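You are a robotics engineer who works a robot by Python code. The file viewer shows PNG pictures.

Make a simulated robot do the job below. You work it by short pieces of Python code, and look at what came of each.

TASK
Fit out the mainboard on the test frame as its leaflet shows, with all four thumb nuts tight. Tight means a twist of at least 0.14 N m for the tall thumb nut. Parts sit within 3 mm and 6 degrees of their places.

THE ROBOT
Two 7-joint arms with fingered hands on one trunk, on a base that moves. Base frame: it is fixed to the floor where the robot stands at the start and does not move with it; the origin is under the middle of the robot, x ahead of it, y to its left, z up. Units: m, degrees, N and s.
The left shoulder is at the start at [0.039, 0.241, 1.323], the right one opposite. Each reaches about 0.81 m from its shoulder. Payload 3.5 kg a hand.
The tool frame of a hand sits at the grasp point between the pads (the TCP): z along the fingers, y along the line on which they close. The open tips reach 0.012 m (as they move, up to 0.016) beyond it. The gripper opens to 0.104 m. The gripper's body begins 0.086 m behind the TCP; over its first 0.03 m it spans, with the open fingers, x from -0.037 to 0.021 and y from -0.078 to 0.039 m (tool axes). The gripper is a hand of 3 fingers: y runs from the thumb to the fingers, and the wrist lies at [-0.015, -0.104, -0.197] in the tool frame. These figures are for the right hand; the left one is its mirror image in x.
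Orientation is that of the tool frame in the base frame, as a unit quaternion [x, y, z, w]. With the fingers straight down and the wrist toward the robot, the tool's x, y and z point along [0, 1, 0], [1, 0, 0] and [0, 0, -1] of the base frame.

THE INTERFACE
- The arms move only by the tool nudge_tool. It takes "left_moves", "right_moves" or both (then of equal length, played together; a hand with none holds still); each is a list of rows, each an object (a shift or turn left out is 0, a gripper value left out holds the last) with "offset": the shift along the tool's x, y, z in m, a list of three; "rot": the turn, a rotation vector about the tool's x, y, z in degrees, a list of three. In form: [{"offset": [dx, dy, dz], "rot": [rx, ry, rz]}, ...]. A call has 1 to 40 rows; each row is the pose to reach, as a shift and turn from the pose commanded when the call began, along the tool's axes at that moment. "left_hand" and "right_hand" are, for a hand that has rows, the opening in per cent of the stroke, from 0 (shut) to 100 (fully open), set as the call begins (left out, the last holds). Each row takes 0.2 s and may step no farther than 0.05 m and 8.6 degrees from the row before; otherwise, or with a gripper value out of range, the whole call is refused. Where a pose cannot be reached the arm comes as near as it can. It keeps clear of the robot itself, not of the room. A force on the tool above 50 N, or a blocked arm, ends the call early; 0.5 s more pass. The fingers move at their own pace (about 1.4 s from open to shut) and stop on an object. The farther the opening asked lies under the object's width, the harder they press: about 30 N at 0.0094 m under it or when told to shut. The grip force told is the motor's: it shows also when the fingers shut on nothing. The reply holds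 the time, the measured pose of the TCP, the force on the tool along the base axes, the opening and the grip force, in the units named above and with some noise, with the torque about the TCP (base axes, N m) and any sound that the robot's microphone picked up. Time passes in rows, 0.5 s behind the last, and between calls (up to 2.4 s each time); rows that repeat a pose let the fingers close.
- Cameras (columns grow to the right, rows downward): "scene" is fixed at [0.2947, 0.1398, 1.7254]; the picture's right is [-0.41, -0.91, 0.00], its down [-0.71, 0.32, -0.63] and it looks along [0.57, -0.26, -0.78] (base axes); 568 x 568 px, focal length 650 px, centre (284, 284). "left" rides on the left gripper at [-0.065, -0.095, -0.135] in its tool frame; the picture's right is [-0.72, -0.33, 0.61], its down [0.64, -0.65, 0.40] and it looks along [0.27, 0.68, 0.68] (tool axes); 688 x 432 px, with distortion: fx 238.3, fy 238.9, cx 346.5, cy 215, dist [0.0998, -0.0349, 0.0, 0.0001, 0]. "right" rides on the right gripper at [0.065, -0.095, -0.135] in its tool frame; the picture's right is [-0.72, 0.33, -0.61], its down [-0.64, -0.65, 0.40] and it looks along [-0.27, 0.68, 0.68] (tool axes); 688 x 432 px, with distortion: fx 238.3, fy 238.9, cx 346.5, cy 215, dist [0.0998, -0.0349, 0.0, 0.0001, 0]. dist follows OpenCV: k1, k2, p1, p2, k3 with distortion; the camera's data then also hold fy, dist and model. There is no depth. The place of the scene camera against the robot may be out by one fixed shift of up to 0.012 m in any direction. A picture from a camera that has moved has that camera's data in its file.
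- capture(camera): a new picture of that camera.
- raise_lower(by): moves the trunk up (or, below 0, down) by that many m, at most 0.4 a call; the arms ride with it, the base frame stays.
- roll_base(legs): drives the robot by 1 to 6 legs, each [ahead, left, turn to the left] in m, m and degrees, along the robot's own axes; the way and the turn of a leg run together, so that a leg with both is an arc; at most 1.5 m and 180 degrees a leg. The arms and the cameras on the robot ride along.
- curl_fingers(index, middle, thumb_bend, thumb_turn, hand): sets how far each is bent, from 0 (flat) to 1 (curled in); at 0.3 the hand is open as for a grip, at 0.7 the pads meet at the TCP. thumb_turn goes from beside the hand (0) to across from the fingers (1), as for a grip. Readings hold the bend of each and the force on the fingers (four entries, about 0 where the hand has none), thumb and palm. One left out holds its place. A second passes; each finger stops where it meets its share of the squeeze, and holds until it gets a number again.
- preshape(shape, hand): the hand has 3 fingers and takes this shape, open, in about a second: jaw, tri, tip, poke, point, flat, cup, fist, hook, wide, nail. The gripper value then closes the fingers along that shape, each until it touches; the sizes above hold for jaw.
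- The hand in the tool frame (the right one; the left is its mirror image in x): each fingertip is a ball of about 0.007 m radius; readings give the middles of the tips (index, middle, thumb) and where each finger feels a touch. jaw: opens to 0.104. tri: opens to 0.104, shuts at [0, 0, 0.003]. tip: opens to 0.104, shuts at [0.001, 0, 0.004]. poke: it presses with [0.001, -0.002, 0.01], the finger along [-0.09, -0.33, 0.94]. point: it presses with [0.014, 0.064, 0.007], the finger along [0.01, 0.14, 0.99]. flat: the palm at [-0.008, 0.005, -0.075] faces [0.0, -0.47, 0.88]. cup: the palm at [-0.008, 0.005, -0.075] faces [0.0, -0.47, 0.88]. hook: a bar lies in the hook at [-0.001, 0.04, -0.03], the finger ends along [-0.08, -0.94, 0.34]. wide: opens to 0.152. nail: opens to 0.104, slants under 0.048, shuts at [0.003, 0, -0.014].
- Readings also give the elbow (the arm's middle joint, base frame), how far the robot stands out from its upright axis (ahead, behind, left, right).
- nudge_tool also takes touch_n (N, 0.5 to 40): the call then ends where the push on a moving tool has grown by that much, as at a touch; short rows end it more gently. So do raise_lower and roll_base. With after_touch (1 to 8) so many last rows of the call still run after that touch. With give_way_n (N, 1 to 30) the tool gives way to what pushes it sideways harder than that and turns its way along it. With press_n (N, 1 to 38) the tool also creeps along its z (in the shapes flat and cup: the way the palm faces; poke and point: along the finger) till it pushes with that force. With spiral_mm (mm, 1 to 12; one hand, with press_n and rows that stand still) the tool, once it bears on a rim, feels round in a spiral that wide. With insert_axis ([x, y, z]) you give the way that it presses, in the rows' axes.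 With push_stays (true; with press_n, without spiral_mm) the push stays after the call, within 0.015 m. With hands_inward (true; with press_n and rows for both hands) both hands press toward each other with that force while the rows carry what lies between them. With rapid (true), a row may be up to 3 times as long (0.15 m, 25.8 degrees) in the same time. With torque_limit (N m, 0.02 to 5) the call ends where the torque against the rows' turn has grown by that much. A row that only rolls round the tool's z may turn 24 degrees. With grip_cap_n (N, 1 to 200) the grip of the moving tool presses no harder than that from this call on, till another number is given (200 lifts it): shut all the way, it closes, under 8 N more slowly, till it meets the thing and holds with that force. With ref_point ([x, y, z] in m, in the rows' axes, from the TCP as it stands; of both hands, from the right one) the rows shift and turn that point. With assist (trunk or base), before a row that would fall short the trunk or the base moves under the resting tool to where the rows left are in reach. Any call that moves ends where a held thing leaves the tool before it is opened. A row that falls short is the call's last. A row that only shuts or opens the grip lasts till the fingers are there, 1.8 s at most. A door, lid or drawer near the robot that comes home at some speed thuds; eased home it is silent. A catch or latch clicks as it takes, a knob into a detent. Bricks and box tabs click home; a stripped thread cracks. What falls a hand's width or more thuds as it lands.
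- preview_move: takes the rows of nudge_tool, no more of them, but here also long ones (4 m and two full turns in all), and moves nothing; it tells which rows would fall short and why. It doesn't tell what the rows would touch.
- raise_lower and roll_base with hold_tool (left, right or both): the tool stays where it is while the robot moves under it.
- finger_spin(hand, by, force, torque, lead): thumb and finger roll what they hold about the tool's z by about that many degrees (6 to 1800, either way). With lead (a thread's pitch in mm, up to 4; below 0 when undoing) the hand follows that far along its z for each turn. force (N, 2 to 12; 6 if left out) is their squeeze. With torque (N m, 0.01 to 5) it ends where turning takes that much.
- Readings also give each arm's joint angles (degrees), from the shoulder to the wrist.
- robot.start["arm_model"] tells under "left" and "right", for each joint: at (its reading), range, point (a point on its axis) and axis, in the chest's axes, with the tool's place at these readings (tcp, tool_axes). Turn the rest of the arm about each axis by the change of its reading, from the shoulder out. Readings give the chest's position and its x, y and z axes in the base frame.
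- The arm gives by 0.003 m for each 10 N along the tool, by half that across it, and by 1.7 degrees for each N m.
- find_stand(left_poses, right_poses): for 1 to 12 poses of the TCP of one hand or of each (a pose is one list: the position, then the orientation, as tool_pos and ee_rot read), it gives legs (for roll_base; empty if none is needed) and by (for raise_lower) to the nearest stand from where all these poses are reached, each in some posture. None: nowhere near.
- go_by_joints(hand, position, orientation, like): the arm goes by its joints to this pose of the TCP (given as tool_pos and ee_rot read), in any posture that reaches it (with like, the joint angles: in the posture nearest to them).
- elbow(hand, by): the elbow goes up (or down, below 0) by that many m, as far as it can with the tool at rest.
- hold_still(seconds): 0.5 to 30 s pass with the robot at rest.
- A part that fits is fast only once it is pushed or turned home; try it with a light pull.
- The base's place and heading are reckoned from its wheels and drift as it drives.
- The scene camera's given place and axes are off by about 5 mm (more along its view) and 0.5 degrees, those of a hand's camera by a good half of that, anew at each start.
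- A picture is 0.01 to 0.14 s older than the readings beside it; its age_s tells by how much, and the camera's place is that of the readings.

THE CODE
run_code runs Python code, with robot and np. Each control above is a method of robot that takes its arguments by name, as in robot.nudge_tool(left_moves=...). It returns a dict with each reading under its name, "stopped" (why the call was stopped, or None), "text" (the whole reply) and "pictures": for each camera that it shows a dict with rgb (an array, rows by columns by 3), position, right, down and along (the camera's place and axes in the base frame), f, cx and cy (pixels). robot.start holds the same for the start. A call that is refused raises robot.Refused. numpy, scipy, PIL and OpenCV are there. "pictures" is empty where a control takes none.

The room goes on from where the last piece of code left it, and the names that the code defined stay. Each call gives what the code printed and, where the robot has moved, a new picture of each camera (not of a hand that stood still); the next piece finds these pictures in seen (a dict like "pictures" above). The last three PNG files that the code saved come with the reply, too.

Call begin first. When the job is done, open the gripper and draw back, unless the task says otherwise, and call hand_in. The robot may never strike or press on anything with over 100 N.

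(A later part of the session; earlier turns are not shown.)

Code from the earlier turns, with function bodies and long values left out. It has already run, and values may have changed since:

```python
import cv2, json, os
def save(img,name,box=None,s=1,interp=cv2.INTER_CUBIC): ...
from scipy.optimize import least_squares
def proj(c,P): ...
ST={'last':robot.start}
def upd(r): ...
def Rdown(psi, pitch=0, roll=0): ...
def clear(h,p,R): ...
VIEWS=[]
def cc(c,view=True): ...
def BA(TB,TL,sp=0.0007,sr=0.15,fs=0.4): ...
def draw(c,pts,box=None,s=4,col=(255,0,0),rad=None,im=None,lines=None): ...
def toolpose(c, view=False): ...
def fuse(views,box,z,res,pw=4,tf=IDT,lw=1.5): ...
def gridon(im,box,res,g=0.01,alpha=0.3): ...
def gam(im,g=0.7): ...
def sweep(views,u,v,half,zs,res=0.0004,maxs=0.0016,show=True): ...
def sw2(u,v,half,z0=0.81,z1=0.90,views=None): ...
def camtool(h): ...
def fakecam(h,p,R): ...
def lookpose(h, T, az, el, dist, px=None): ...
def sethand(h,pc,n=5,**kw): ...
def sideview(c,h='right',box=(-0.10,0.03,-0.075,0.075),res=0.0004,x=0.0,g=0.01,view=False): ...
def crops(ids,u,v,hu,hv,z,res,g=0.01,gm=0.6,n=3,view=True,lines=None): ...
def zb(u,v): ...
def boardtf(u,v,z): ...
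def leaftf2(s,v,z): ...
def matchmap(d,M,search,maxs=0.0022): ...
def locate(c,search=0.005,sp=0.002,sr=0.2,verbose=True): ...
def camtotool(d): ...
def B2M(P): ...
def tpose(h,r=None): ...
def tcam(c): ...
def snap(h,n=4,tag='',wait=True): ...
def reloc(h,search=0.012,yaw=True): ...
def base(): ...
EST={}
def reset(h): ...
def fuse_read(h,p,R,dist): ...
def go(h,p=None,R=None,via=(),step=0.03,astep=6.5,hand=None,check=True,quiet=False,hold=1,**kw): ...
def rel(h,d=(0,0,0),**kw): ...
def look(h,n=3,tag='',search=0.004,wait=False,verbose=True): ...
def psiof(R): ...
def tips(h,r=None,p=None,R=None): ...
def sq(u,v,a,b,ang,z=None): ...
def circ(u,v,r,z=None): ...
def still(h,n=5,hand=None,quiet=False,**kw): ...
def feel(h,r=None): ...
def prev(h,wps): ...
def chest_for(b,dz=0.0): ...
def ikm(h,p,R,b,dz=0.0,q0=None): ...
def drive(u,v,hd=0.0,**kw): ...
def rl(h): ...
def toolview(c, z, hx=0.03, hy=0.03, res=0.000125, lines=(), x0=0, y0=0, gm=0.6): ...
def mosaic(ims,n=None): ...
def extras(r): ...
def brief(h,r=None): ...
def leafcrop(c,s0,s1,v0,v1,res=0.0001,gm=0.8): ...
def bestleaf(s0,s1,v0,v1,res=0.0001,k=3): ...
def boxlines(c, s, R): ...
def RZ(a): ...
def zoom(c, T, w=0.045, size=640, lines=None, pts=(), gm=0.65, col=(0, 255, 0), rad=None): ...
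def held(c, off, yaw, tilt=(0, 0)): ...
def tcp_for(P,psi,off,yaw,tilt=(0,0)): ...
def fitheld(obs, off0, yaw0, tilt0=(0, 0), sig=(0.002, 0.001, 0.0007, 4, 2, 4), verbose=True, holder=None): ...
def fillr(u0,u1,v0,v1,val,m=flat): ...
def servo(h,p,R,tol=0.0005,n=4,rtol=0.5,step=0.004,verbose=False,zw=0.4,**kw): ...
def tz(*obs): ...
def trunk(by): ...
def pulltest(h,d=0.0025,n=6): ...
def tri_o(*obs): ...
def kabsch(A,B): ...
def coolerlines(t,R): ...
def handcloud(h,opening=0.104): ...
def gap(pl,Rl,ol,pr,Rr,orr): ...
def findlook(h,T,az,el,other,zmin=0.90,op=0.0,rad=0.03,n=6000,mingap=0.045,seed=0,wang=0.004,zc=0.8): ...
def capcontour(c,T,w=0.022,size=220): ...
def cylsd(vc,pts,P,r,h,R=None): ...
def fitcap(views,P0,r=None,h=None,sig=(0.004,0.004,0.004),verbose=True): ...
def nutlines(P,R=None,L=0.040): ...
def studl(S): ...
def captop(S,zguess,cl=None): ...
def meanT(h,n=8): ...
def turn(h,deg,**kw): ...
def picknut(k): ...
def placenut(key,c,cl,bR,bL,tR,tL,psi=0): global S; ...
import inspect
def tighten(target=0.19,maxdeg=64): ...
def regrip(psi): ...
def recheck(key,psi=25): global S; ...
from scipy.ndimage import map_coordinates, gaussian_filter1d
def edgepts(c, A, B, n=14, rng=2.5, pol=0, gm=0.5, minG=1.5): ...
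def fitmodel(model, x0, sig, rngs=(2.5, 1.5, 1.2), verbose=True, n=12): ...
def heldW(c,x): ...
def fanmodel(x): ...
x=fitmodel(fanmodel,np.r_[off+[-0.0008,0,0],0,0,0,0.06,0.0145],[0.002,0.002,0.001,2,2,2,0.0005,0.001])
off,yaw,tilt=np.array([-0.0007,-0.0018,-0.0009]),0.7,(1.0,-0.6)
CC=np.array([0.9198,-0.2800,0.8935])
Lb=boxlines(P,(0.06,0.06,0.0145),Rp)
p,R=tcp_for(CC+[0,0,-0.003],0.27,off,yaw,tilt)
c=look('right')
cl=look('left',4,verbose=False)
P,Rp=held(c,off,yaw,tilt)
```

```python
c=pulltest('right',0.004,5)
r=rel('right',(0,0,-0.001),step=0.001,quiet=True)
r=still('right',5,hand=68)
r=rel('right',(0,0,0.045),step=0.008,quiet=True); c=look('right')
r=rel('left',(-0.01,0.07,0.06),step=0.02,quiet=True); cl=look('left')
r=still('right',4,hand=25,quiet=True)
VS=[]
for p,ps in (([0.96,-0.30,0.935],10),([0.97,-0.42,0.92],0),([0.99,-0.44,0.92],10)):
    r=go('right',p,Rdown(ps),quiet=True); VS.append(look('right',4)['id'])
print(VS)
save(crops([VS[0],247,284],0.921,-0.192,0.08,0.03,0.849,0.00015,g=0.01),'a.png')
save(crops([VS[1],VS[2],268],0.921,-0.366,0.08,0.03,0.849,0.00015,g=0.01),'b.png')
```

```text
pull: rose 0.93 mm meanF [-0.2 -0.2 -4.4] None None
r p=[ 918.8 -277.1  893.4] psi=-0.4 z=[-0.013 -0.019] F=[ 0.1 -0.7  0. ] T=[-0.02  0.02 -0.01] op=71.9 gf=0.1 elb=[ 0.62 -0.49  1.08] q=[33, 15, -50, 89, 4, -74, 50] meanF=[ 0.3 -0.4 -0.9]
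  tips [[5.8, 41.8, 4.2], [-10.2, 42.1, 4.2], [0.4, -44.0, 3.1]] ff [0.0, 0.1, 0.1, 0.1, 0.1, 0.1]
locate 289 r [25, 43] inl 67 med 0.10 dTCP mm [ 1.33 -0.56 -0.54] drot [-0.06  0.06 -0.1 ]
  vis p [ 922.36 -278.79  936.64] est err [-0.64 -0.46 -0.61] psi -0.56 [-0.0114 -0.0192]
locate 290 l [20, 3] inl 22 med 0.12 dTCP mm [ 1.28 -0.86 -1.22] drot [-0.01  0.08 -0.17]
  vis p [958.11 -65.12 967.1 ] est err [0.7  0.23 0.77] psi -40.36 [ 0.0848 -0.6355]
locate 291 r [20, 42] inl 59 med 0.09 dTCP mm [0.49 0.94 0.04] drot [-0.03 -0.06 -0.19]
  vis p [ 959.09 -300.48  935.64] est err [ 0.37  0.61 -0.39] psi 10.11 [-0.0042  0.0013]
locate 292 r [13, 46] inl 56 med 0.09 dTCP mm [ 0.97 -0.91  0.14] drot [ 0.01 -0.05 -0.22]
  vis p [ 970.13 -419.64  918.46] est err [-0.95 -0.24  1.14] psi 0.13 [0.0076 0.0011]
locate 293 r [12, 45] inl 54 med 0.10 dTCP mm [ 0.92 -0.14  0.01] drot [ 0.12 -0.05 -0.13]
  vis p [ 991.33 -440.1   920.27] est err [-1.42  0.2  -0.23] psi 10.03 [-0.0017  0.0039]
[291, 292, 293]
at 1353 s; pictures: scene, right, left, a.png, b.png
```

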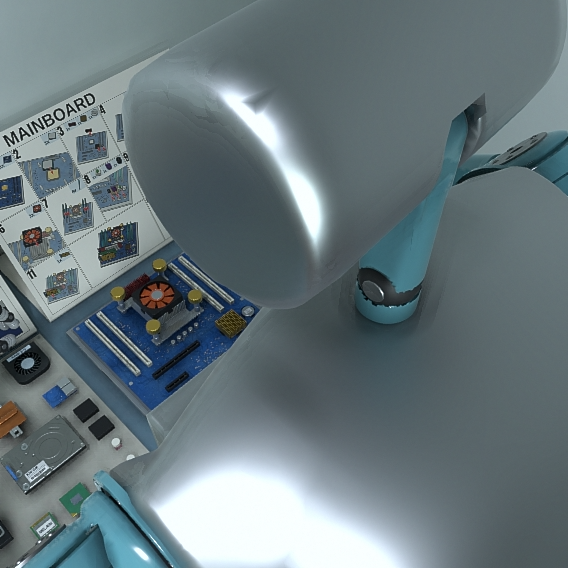

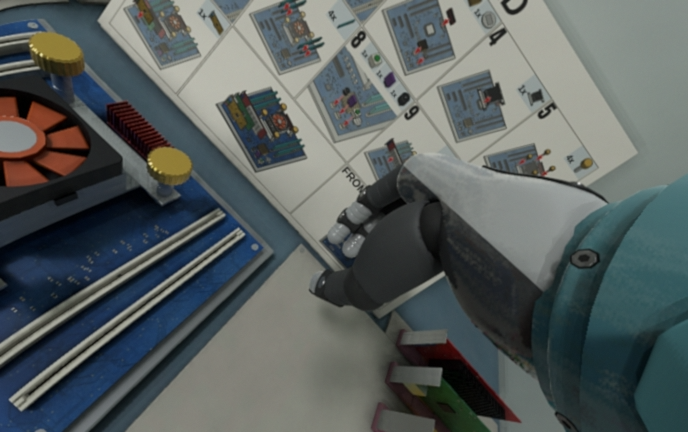

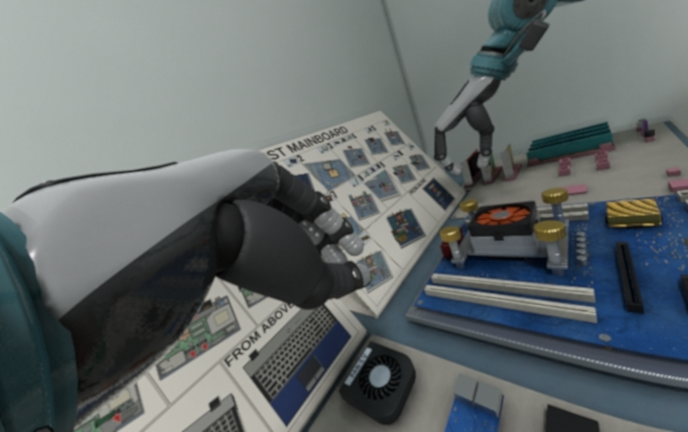

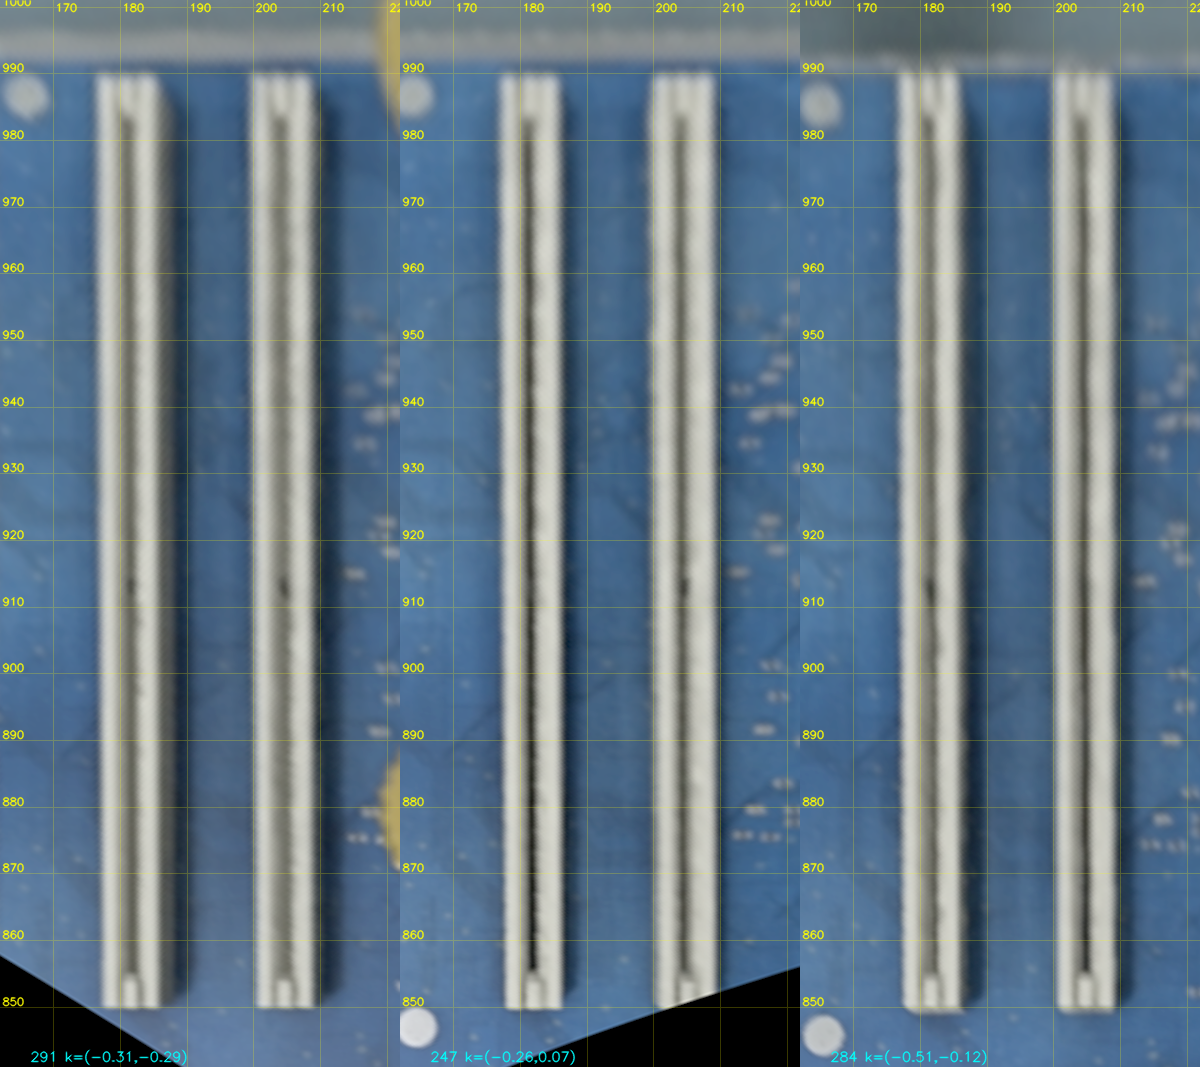

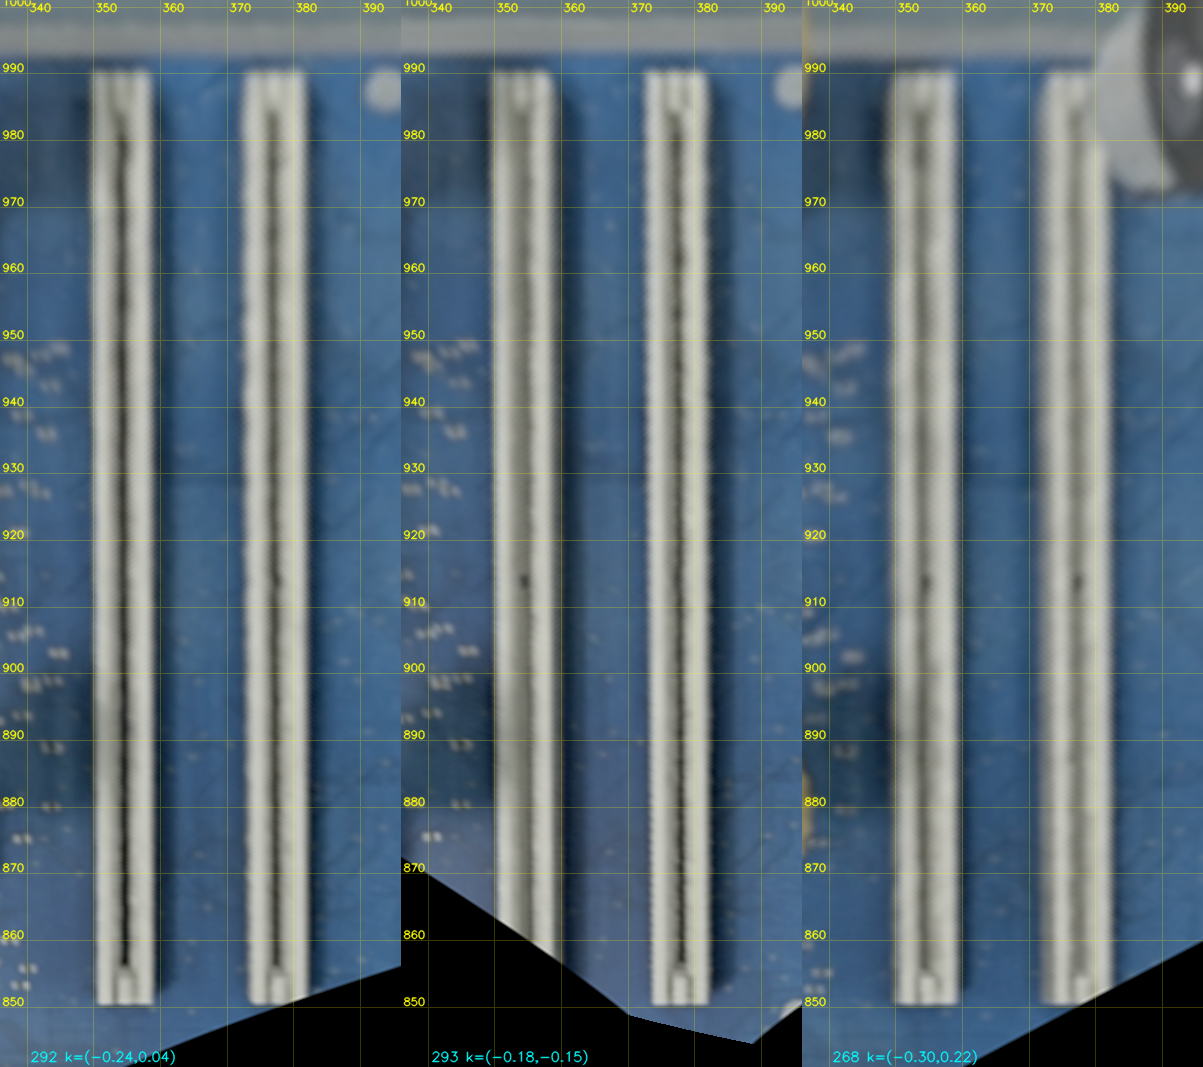

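```python
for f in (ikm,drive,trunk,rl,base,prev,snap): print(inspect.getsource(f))
BY=0.27
def slotfit(ids,u0,v0,Lh=0.07,Wh=0.0045,z0=0.849):
    def model(x):
        W=lambda a,b: np.array([x[0],x[1],x[2]])+RZ(x[3]).apply([a,b,0]); E=[]
        for i in ids:
            c=VIEWS[i]; cp=cc(c)['position']; kv=(cp[1]-x[1])/(cp[2]-x[2])
            for s in (1,-1):
                if s*kv<0.06:
                    for a,b in ((-0.065,-0.02),(-0.02,0.02),(0.02,0.06)):
                        q=proj(cc(c),np.array([W(a,s*x[4]),W(b,s*x[4])]))
                        if q[:,0].min()>5 and q[:,1].max()<427: E.append((c,W(a,s*x[4]),W(b,s*x[4])))
            E.append((c,W(x[5],0.003),W(x[5],-0.003)))
            q=proj(cc(c),np.array([W(-x[5],0.003),W(-x[5],-0.003)]))
            if q[:,0].min()>5 and q[:,1].max()<427 and abs(cp[0]-x[0]+x[5])<0.03: E.append((c,W(-x[5],0.003),W(-x[5],-0.003)))
        return E
    return fitmodel(model,[u0,v0,z0,BY,Wh,Lh],[0.002,0.002,0.001,0.5,0.0005,0.001],verbose=False,n=8)
for ids,v0 in (([291,247,284,250,279],-0.1815),([291,247,284,250,279],-0.2045),([292,293,268,202],-0.3545),([292,293,202],-0.3775)):
    try: print(np.round(slotfit(ids,0.92,v0)*[1e3,1e3,1e3,1,1e3,1e3],2))
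    except Exception as e: print(e)
```

```text
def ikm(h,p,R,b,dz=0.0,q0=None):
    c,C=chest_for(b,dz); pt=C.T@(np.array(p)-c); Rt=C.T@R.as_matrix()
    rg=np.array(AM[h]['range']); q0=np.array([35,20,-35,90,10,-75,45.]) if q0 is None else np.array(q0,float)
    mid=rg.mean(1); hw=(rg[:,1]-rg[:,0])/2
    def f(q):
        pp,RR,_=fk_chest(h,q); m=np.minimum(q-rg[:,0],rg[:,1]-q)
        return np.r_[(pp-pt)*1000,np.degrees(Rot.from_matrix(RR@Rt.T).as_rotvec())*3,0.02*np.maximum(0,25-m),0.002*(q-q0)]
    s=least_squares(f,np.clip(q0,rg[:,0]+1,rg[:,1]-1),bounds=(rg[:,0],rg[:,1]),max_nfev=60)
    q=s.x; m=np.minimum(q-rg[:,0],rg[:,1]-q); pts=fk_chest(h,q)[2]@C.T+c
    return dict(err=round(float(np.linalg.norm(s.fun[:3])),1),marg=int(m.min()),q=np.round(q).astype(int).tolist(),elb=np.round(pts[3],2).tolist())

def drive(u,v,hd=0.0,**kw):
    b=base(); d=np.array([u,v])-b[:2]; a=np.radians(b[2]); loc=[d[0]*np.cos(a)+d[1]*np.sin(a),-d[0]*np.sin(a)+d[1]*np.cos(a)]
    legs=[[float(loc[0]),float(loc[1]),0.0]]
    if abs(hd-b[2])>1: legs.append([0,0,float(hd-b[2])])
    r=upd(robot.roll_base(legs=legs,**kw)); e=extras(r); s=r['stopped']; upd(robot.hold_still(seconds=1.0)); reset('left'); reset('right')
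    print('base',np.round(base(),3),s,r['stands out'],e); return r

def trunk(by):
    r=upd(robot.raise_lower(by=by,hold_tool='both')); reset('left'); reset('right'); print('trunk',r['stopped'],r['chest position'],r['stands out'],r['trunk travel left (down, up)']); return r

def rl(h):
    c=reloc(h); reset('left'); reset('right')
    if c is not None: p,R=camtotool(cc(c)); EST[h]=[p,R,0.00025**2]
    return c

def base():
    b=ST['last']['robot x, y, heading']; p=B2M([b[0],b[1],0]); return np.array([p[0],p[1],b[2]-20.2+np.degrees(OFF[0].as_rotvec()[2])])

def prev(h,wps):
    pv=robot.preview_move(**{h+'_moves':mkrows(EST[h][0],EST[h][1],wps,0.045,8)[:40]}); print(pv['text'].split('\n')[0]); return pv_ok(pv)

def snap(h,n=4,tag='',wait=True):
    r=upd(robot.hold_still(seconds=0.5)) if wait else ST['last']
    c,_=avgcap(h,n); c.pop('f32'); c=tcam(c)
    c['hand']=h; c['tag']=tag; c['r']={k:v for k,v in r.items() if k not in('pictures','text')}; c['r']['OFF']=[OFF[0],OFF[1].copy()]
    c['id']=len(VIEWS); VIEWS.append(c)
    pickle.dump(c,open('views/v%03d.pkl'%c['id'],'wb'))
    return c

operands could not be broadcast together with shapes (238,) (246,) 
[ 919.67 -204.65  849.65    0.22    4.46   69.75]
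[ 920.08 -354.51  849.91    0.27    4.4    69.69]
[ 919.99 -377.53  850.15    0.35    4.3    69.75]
at 1353 s; pictures: none, as the robot has not moved
```

```python
SL={'LO':np.array([0.9195,-0.1816,0.850]),'LI':np.array([0.9196,-0.2046,0.850]),'RI':np.array([0.9202,-0.3545,0.850]),'RO':np.array([0.9203,-0.3775,0.850])}
for p,ps in (([0.97,-0.60,0.92],-20),([0.96,-0.70,0.93],-35),([0.93,-0.76,0.93],-50),([0.878,-0.685,0.857],-90),([0.878,-0.793,0.857],-90)):
    print(p,ps,ikm('right',p,Rdown(ps),base(),0),clear('right',np.array(p),Rdown(ps)))
import itertools
def standsearch(poses,us,vs,hds,dzs,top=8):
    out=[]
    for u,v,hd,dz in itertools.product(us,vs,hds,dzs):
        ms=[ikm('right',p,R,np.array([u,v,hd]),dz) for p,R in poses]
        out.append((-min(m['marg'] if m['err']<0.5 else -m['err'] for m in ms),u,v,hd,dz,[(m['q'],m['elb']) for m in ms]))
    out.sort(key=lambda k:k[0])
    for k in out[:top]: print(k)
standsearch([([0.92,-0.1816,0.88],Rdown(-90)),([0.92,-0.3775,0.88],Rdown(-90))],[0.40,0.45],[-0.1,0,0.1],[0,-15],[0,-0.12])
```

```text
[0.97, -0.6, 0.92] -20 {'err': 0.0, 'marg': 52, 'q': [30, 36, -19, 77, 22, -63, 31], 'elb': [0.59, -0.6, 1.11]} {'leaf': 0.12, 'wall': 0.191, 'low': 0.908}
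[0.96, -0.7, 0.93] -35 {'err': 0.0, 'marg': 51, 'q': [31, 38, -10, 69, 19, -63, 34], 'elb': [0.59, -0.61, 1.13]} {'leaf': 0.221, 'wall': 0.078, 'low': 0.918}
[0.93, -0.76, 0.93] -50 {'err': 0.0, 'marg': 49, 'q': [30, 43, -11, 66, 17, -65, 47], 'elb': [0.58, -0.63, 1.14]} {'leaf': 9, 'wall': 0.008, 'low': 0.918}
[0.878, -0.685, 0.857] -90 {'err': 0.0, 'marg': 26, 'q': [27, 29, -14, 67, -5, -88, 92], 'elb': [0.59, -0.57, 1.09]} {'leaf': 0.156, 'wall': 0.084, 'low': 0.845}
[0.878, -0.793, 0.857] -90 {'err': 0.0, 'marg': 43, 'q': [36, 37, -17, 45, 3, -72, 85], 'elb': [0.61, -0.6, 1.13]} {'leaf': 9, 'wall': -0.024, 'low': 0.845}
(-16, 0.4, 0.1, 0, 0, [([36, -2, -10, 60, -34, -99, 96], [0.63, -0.12, 1.09]), ([39, 22, -14, 54, -11, -87, 89], [0.63, -0.25, 1.11])])
(-14, 0.45, 0.1, -15, 0, [([43, -4, -41, 54, -12, -101, 107], [0.64, -0.16, 1.11]), ([47, 13, -32, 48, -7, -85, 92], [0.63, -0.25, 1.13])])
(-13, 0.45, 0.1, 0, 0, [([25, -6, -5, 78, -41, -102, 89], [0.63, -0.11, 1.06]), ([26, 22, -5, 73, -15, -93, 85], [0.63, -0.25, 1.08])])
(-12, 0.45, 0, -15, 0, [([60, -11, -83, 41, 30, -99, 131], [0.68, -0.23, 1.17]), ([41, 1, -25, 56, -21, -94, 94], [0.63, -0.29, 1.1])])
(-10, 0.4, 0, 0, 0, [([45, -4, -37, 49, -11, -105, 116], [0.66, -0.2, 1.12]), ([36, 9, -9, 62, -24, -95, 91], [0.63, -0.28, 1.09])])
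(-8, 0.4, 0, -15, -0.12, [([82, -14, -102, 37, 62, -99, 128], [0.67, -0.22, 1.14]), ([55, -3, -20, 53, -24, -103, 85], [0.63, -0.28, 1.04])])
(-8, 0.45, 0, -15, -0.12, [([85, -3, -105, 64, 67, -104, 144], [0.72, -0.28, 1.16]), ([42, -8, -7, 75, -41, -106, 71], [0.64, -0.25, 0.99])])
(-6, 0.4, 0.1, 0, -0.12, [([40, -13, 4, 78, -54, -109, 73], [0.64, -0.08, 0.99]), ([41, 19, -1, 73, -21, -104, 72], [0.64, -0.24, 1.0])])
at 1353 s; pictures: none, as the robot has not moved
```

```python
VR=[]
for p,ps in (([0.975,-0.60,0.925],-20),([0.96,-0.68,0.93],-35),([0.93,-0.74,0.935],-50),([0.87,-0.75,0.935],-70)):
    r=go('right',p,Rdown(ps),quiet=True); VR.append(look('right',4)['id'])
print(VR)
save(crops(VR,0.878,-0.755,0.085,0.095,0.856,0.0003,g=0.01,n=2),'a.png')
save(mosaic([zoom(VIEWS[i],[0.878,-0.73,0.84],0.085,800) for i in VR],2),'b.png')
```

```text
locate 294 r [0, 22] inl 21 med 0.08 dTCP mm [ 0.81  0.81 -0.13] drot [ 0.09  0.01 -0.08]
  vis p [ 973.5  -600.47  927.94] est err [ 0.35  0.47 -1.55] psi -20.04 [-0.0033 -0.0023]
locate 295 r [0, 4] inl 3 med 0.26 dTCP mm [ 0.33 -0.54 -0.63] drot [-0.01 -0.04 -0.03]
  vis p [ 960.29 -680.08  928.85] est err [-0.44  0.39  1.08] psi -34.96 [ 0.0027 -0.0007]
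locate: too few [0, 0]
locate: too few [0, 0]
[294, 295, 296, 297]
at 1358 s; pictures: scene, right, a.png, b.png
```

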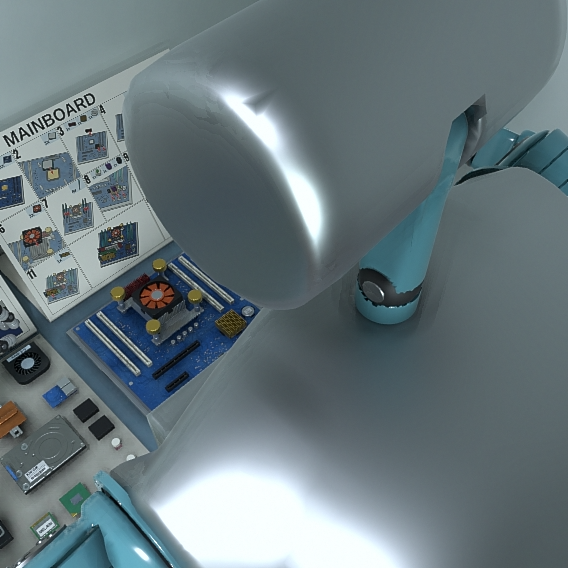

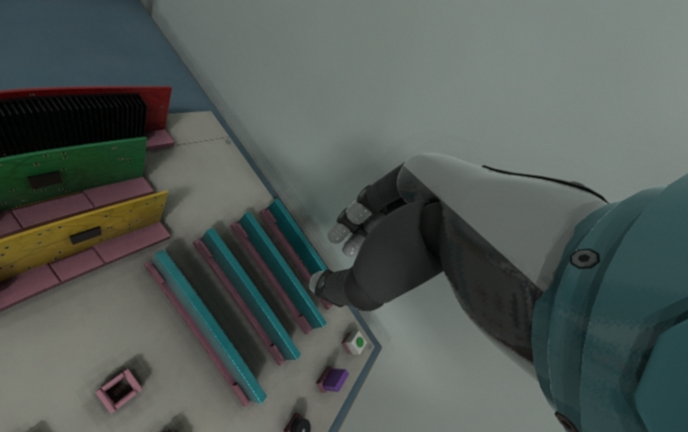

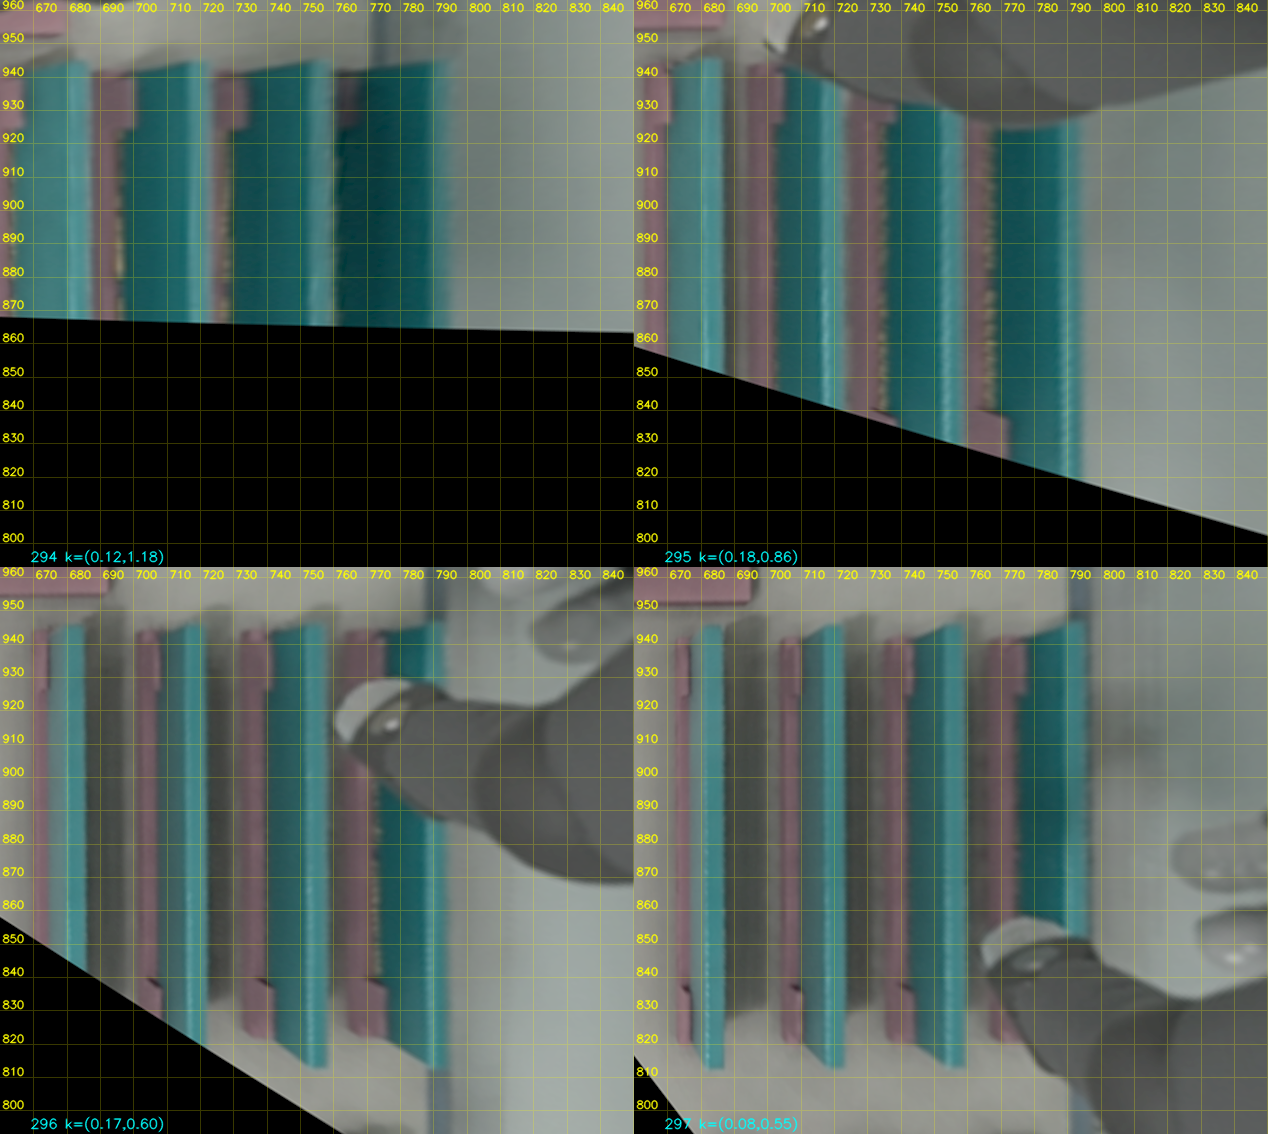

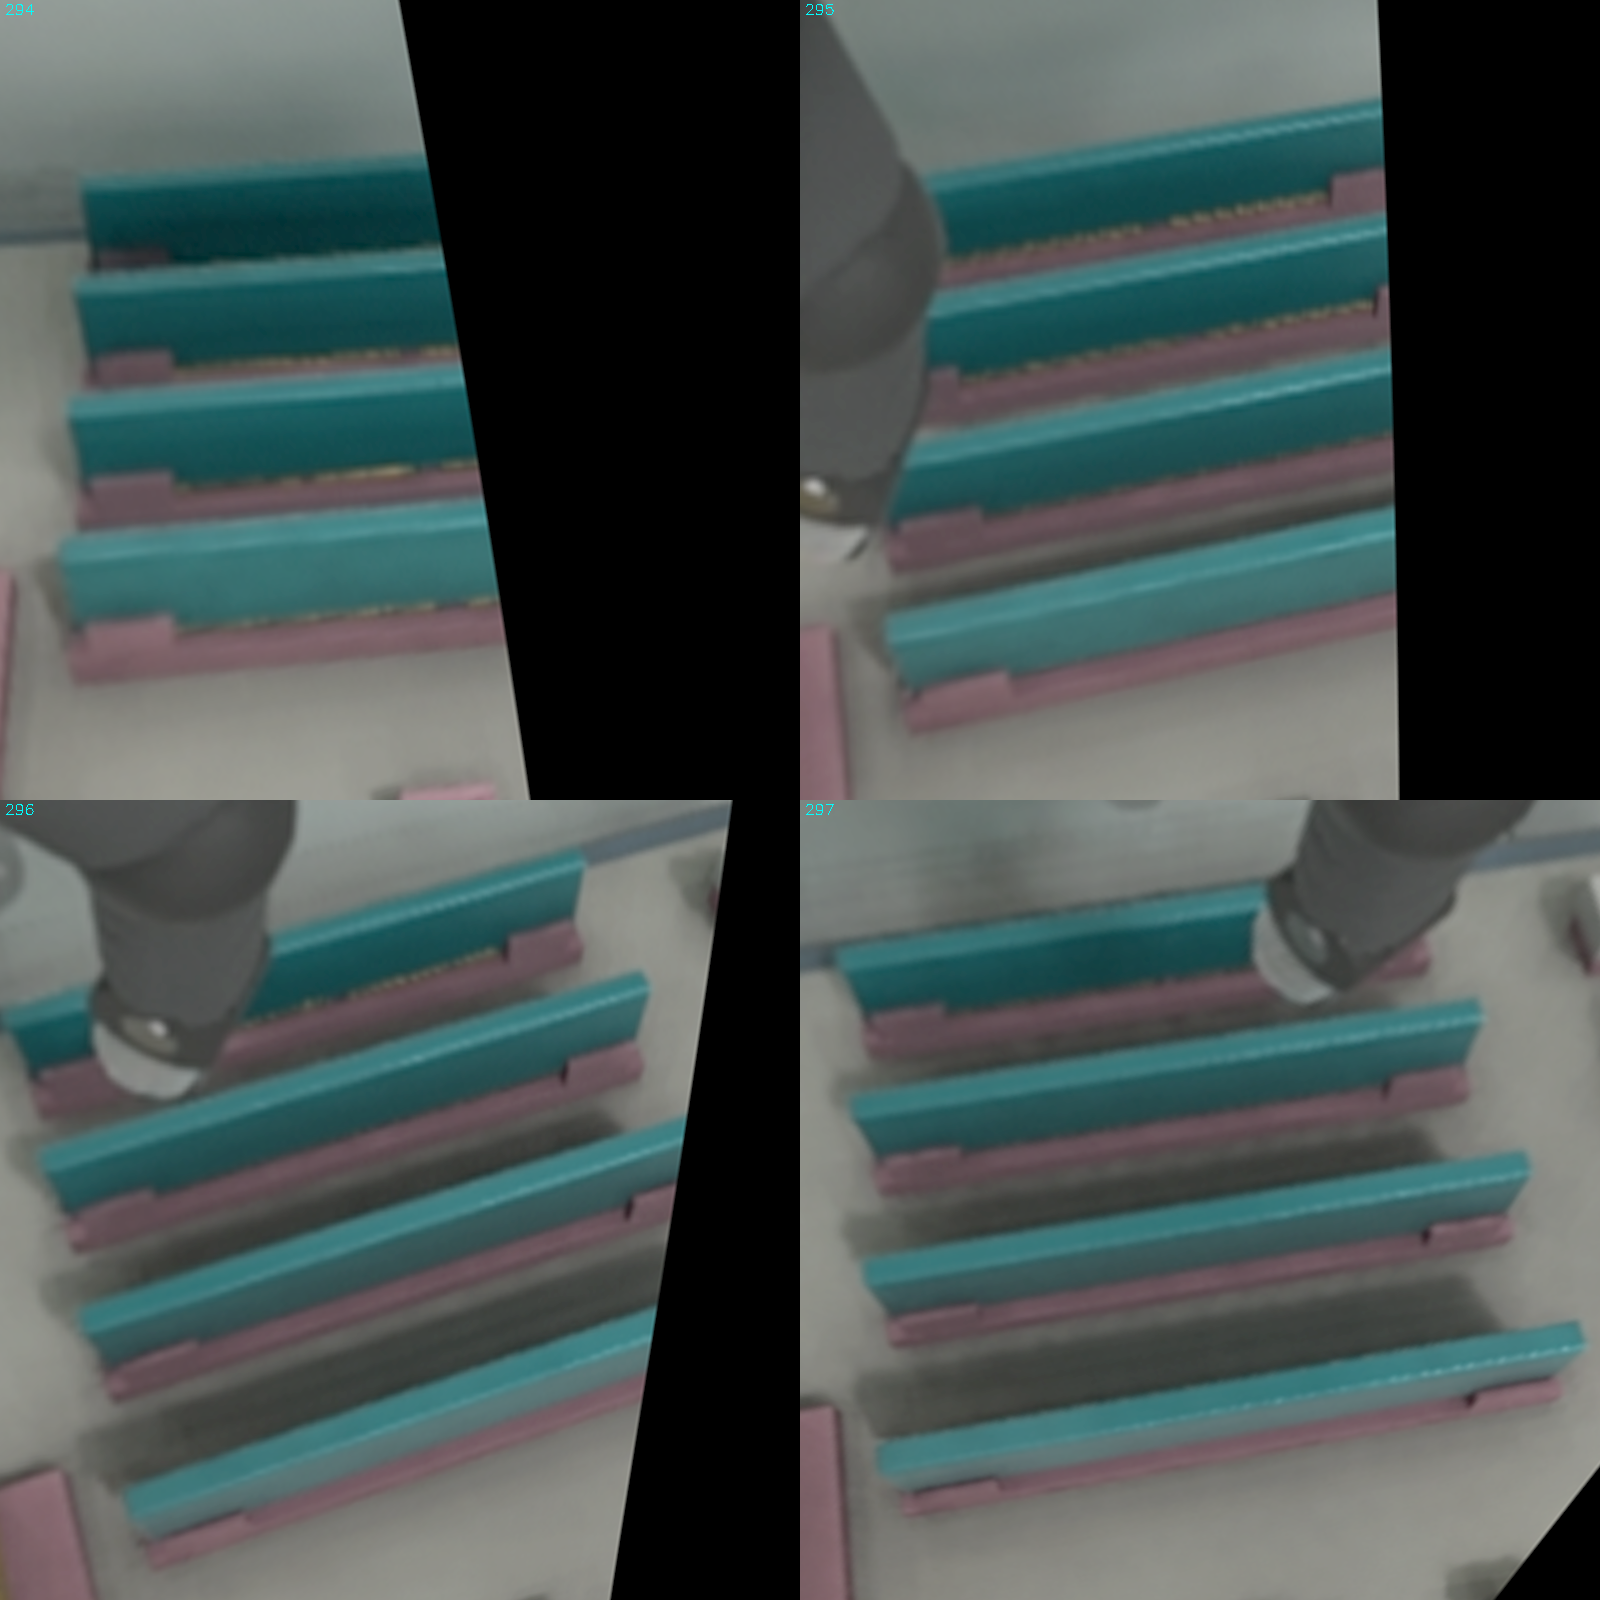

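```python
RAM=[np.array([0.8793,v,0.856]) for v in (-0.684,-0.720,-0.756,-0.792)]
RL,RTH,RH=0.1333,0.006,0.031
R9=Rdown(-90+BY)
r=go('right',RAM[0]+[0,0,0.05],R9,hand=16); c=look('right',4)
r=go('right',RAM[0]+[0,0,0.018],R9,step=0.01); c2=look('right',4)
def ramlines(P,Rp=RZ(BY),h=0.026): return boxlines(P,(RL,RTH,h),Rp)
save(mosaic([zoom(k,RAM[0]-[0,0,0.01],0.08,800,ramlines(RAM[0])+ramlines(RAM[1])) for k in (c,c2)]),'a.png')
```

```text
r p=[ 878.6 -682.1  906.6] psi=-90.0 z=[-0.006  0.001] F=[0.3 0.4 0. ] T=[-0.    0.02 -0.01] op=16.0 gf=0.0 elb=[ 0.59 -0.6   1.12] q=[29, 38, -23, 76, 6, -97, 96]
locate: too few [0, 0]
r p=[ 880.4 -682.6  873.5] psi=-89.8 z=[-0.006  0.001] F=[-0.4  0.6  0.7] T=[-0.02 -0.02  0.  ] op=16.2 gf=0.0 elb=[ 0.59 -0.6   1.11] q=[29, 35, -23, 70, 4, -91, 97]
locate: too few [0, 0]
at 1361 s; pictures: scene, right, a.png
```

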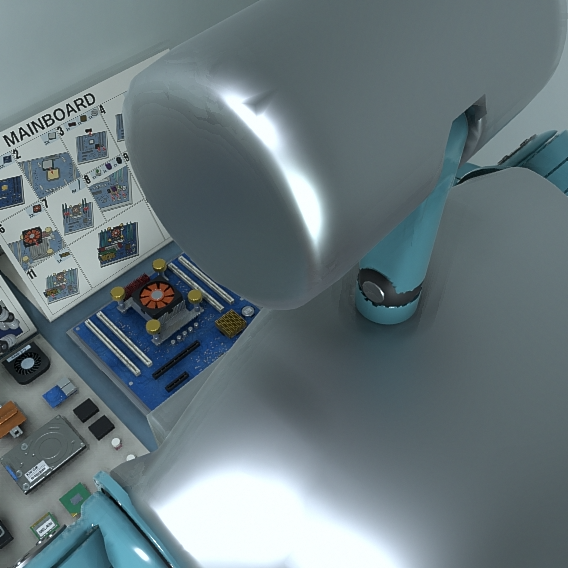

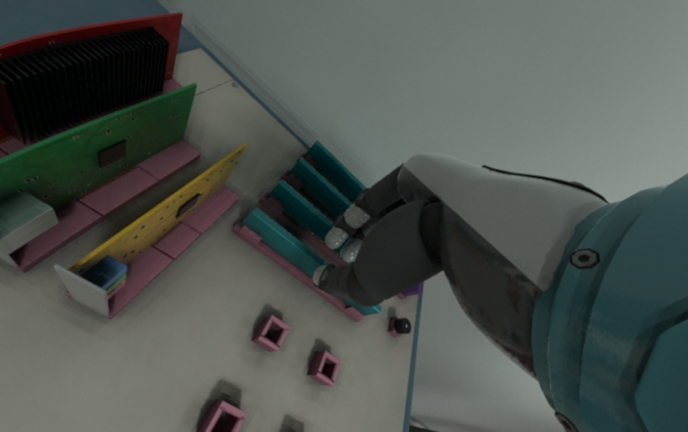

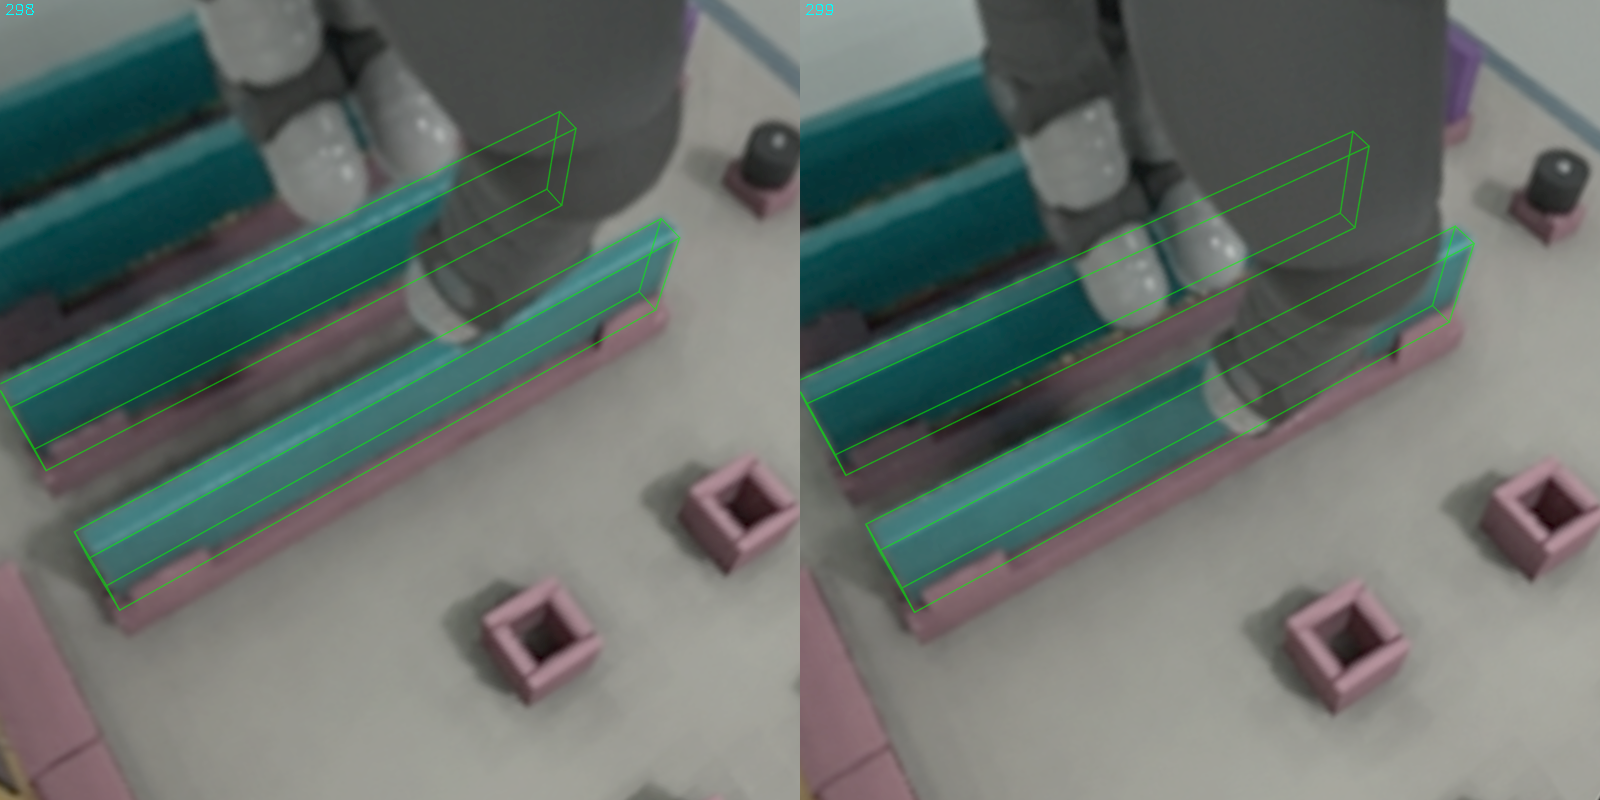

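```python
def ramedges(c,W,near_end=True,h=0.025,a0=0.025):
    L2,T2=RL/2,RTH/2
    E=[(c,W(L2-0.003,-T2,0),W((L2+a0)/2,-T2,0)),(c,W((L2+a0)/2,-T2,0),W(a0,-T2,0)),(c,W(L2,T2,-0.002),W(L2,T2,-0.02)),(c,W(L2,-T2*0.6,0),W(L2,T2*0.6,0))]
    if near_end: E+=[(c,W(-L2,T2,-0.002),W(-L2,T2,-0.018)),(c,W(-L2,-T2*0.5,0),W(-L2,T2*0.5,0))]
    return E
def ramloc(c,P,apply=True,**kw):
    def model(x): return ramedges(c,lambda *m: P+x[:3]+RZ(BY+x[3]).apply(m),**kw)
    x=fitmodel(model,[0,0,0,0],[0.0015,0.0015,0.0006,0.3],n=8)
    print('stick seen at',np.round(x[:3]*1e3,2),'yaw %.2f'%x[3])
    if apply: EST['right'][0]=EST['right'][0]-x[:3]; EST['right'][2]=0.0003**2
    return x
x=ramloc(c,RAM[0],False); x=ramloc(c2,RAM[0])
G=RAM[0]+[0,-0.0005,-0.0005]
r=go('right',G+[0,0,0.008],R9,step=0.003,quiet=True); c=look('right',verbose=False); x=ramloc(c,RAM[0],near_end=False)
r=go('right',G,R9,step=0.002,touch_n=4,hold=0); c=look('right',verbose=False); x=ramloc(c,RAM[0],near_end=False)
print(EST['right'][0]-G)
save(mosaic([zoom(c,RAM[0]-[0,0,0.01],0.08,900,ramlines(RAM[0]+x[:3]))]),'a.png')
```

```text
edges (n,med,mad): [(8, 0.05, 0.12), (8, -0.07, 0.0), (8, 0.04, 0.13), (8, -0.08, 0.06), (8, 0.06, 0.0), (8, 0.06, 0.0)]
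stick seen at [-0.47 -0.86 -0.12] yaw 0.14
edges (n,med,mad): [(8, 0.06, 0.0), (8, -0.07, 0.12), (8, 0.17, 0.12), (8, -0.2, 0.06), (8, 0.03, 0.06), (8, 0.05, 0.06)]
stick seen at [-0.23 -0.38 -0.07] yaw 0.06
edges (n,med,mad): [(8, 0.05, 0.06), (8, -0.15, 0.12), (8, 0.63, 0.12), (8, -0.18, 0.12)]
stick seen at [-0.32 -0.12  0.02] yaw 0.11
r p=[ 879.1 -685.2  858.6] psi=-89.8 z=[ 0.001 -0.004] F=[-0.6  0.4  1.1] T=[-0.06 -0.01 -0.01] op=16.9 gf=0.0 elb=[ 0.59 -0.59  1.1 ] q=[29, 34, -24, 68, 3, -88, 98] STOP stopped in row 4 (right hand): touch {'right_touch': [None, [-0.0108, 0.0329, 0.0025], None]}
edges (n,med,mad): [(8, 0.03, 0.06), (8, -0.1, 0.06), (8, -0.07, 0.06), (8, 0.12, 0.19)]
stick seen at [-0.03  0.2  -0.03] yaw 0.02
[-0.0002 -0.0009  0.0031]
at 1364 s; pictures: scene, right, a.png
```

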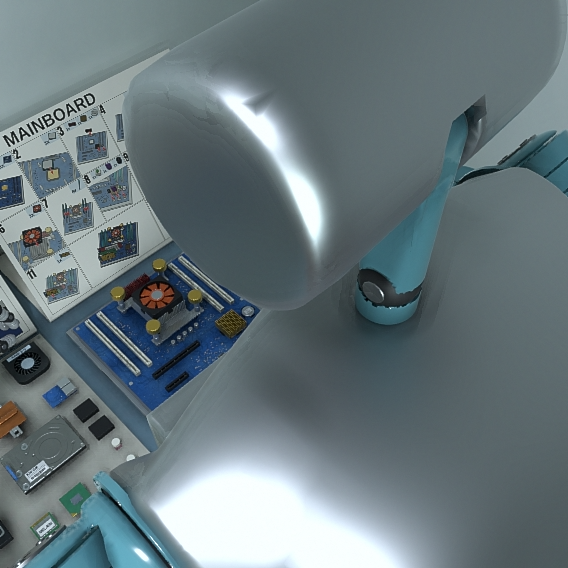

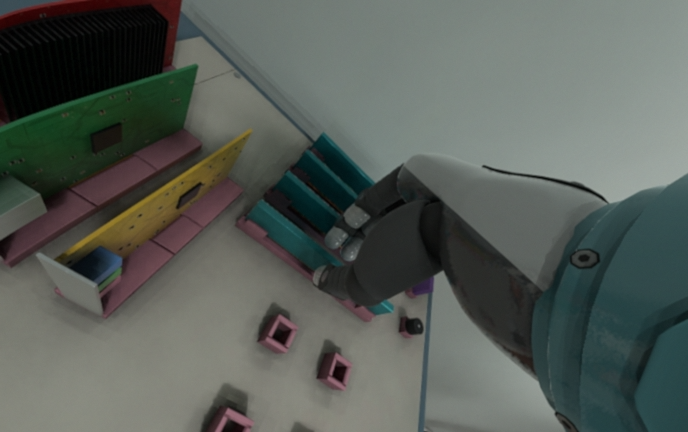

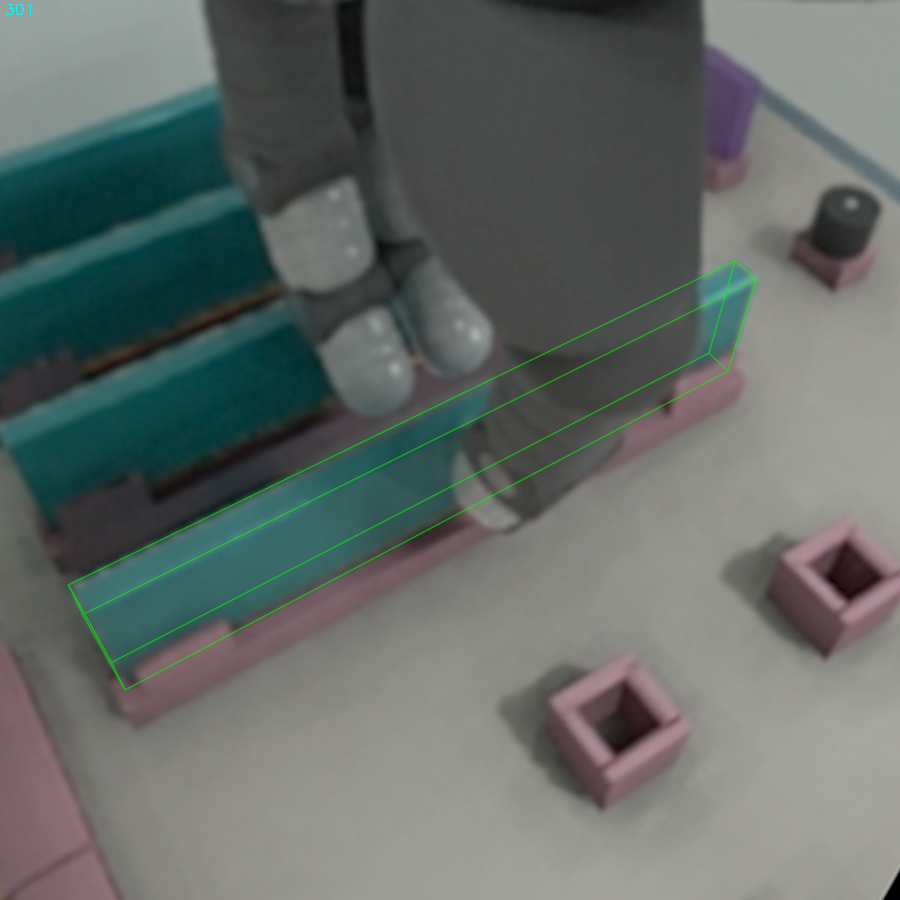

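```python
r=rel('right',(0,0,0.03),step=0.005,quiet=True)
r=go('right',[0.90,-0.56,0.95],Rdown(-45),via=[([0.88,-0.68,0.94],R9)],quiet=True)
r=go('right',[0.885,-0.285,0.95],Rdown(0),quiet=True); c=look('right')
r=go('left',[0.969,-0.135,0.907],step=0.02,quiet=True); cl=look('left',4); print(cc(cl)['position'])
def profile(cl,x=-0.002,res=0.00016,txt=''):
    p,R,_=EST['right']; ys=np.arange(0.06,-0.05,-res); zs=np.arange(-0.06,0.018,res); Y,Z=np.meshgrid(ys,zs)
    Pw=p+R.apply(np.c_[np.full(Y.size,x),Y.ravel(),Z.ravel()]); uv=proj(cc(cl),Pw).astype(np.float32).reshape(Y.shape+(2,))
    im=gam(cv2.remap(cl['rgb'],uv[...,0],uv[...,1],cv2.INTER_CUBIC),0.6); ov=im.copy()
    for y in range(-50,61,10):
        k=int((0.06-y/1e3)/res); cv2.line(ov,(k,0),(k,im.shape[0]),(255,255,0),1); cv2.putText(im,str(y),(k+2,12),0,0.4,(255,0,0),1)
    for z in range(-60,18,10):
        k=int((z/1e3+0.06)/res); cv2.line(ov,(0,k),(im.shape[1],k),(255,255,0),1); cv2.putText(im,str(z),(2,k+12),0,0.4,(255,0,0),1)
    im=cv2.addWeighted(im,0.7,ov,0.3,0); cv2.putText(im,txt,(200,im.shape[0]-8),0,0.6,(255,0,0),2); return im
ims=[]
def shot(txt):
    r=still('right',3,quiet=True); c=look('right',verbose=False); cl=look('left',4,verbose=False); print(txt,np.round(np.array(r['right_fingertips'])*1e3,1).tolist(),r['right_bend'],r['right_opening']); ims.append(profile(cl,txt=txt))
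shot('jaw16')
r=still('right',4,hand=6,quiet=True); shot('jaw6')
r=upd(robot.preshape(shape='tri',hand='right')); r=still('right',7,hand=6,quiet=True); shot('tri6')
r=upd(robot.preshape(shape='tip',hand='right')); r=still('right',7,hand=6,quiet=True); shot('tip6')
save(mosaic(ims,2),'a.png')
```

```text
locate 302 r [43, 51] inl 94 med 0.11 dTCP mm [ 2.03 -0.02 -0.72] drot [-0.07 -0.04 -0.06]
  vis p [ 887.05 -284.02  950.9 ] est err [-3.27 -0.08 -0.09] psi 0.06 [0.0063 0.0041]
locate 303 l [11, 5] inl 14 med 0.19 dTCP mm [ 1.83 -0.1  -0.2 ] drot [ 0.06  0.03 -0.14]
  vis p [ 967.76 -135.14  907.57] est err [ 0.58  0.23 -0.26] psi -40.41 [ 0.0828 -0.6351]
[ 0.8479 -0.0384  0.9817]
jaw16 [[6.1, 14.6, 4.4], [-10.8, 16.7, 4.1], [0.0, -16.1, 2.5]] [0.64, 0.64, 0.63, 1.0] 0.0174
jaw6 [[5.3, 9.8, 4.1], [-11.4, 9.8, 3.7], [-0.4, -11.3, 2.4]] [0.68, 0.68, 0.68, 1.0] 0.006
tri6 [[8.9, 9.8, 3.3], [-8.8, 10.1, 4.1], [-0.2, -11.3, 3.0]] [0.68, 0.67, 0.67, 1.0] 0.0066
tip6 [[1.3, 9.8, 2.9], [-9.0, -2.5, -46.3], [0.3, -11.4, 3.5]] [0.67, 0.93, 0.69, 1.0] 0.0052
at 1384 s; pictures: scene, right, left, a.png
```

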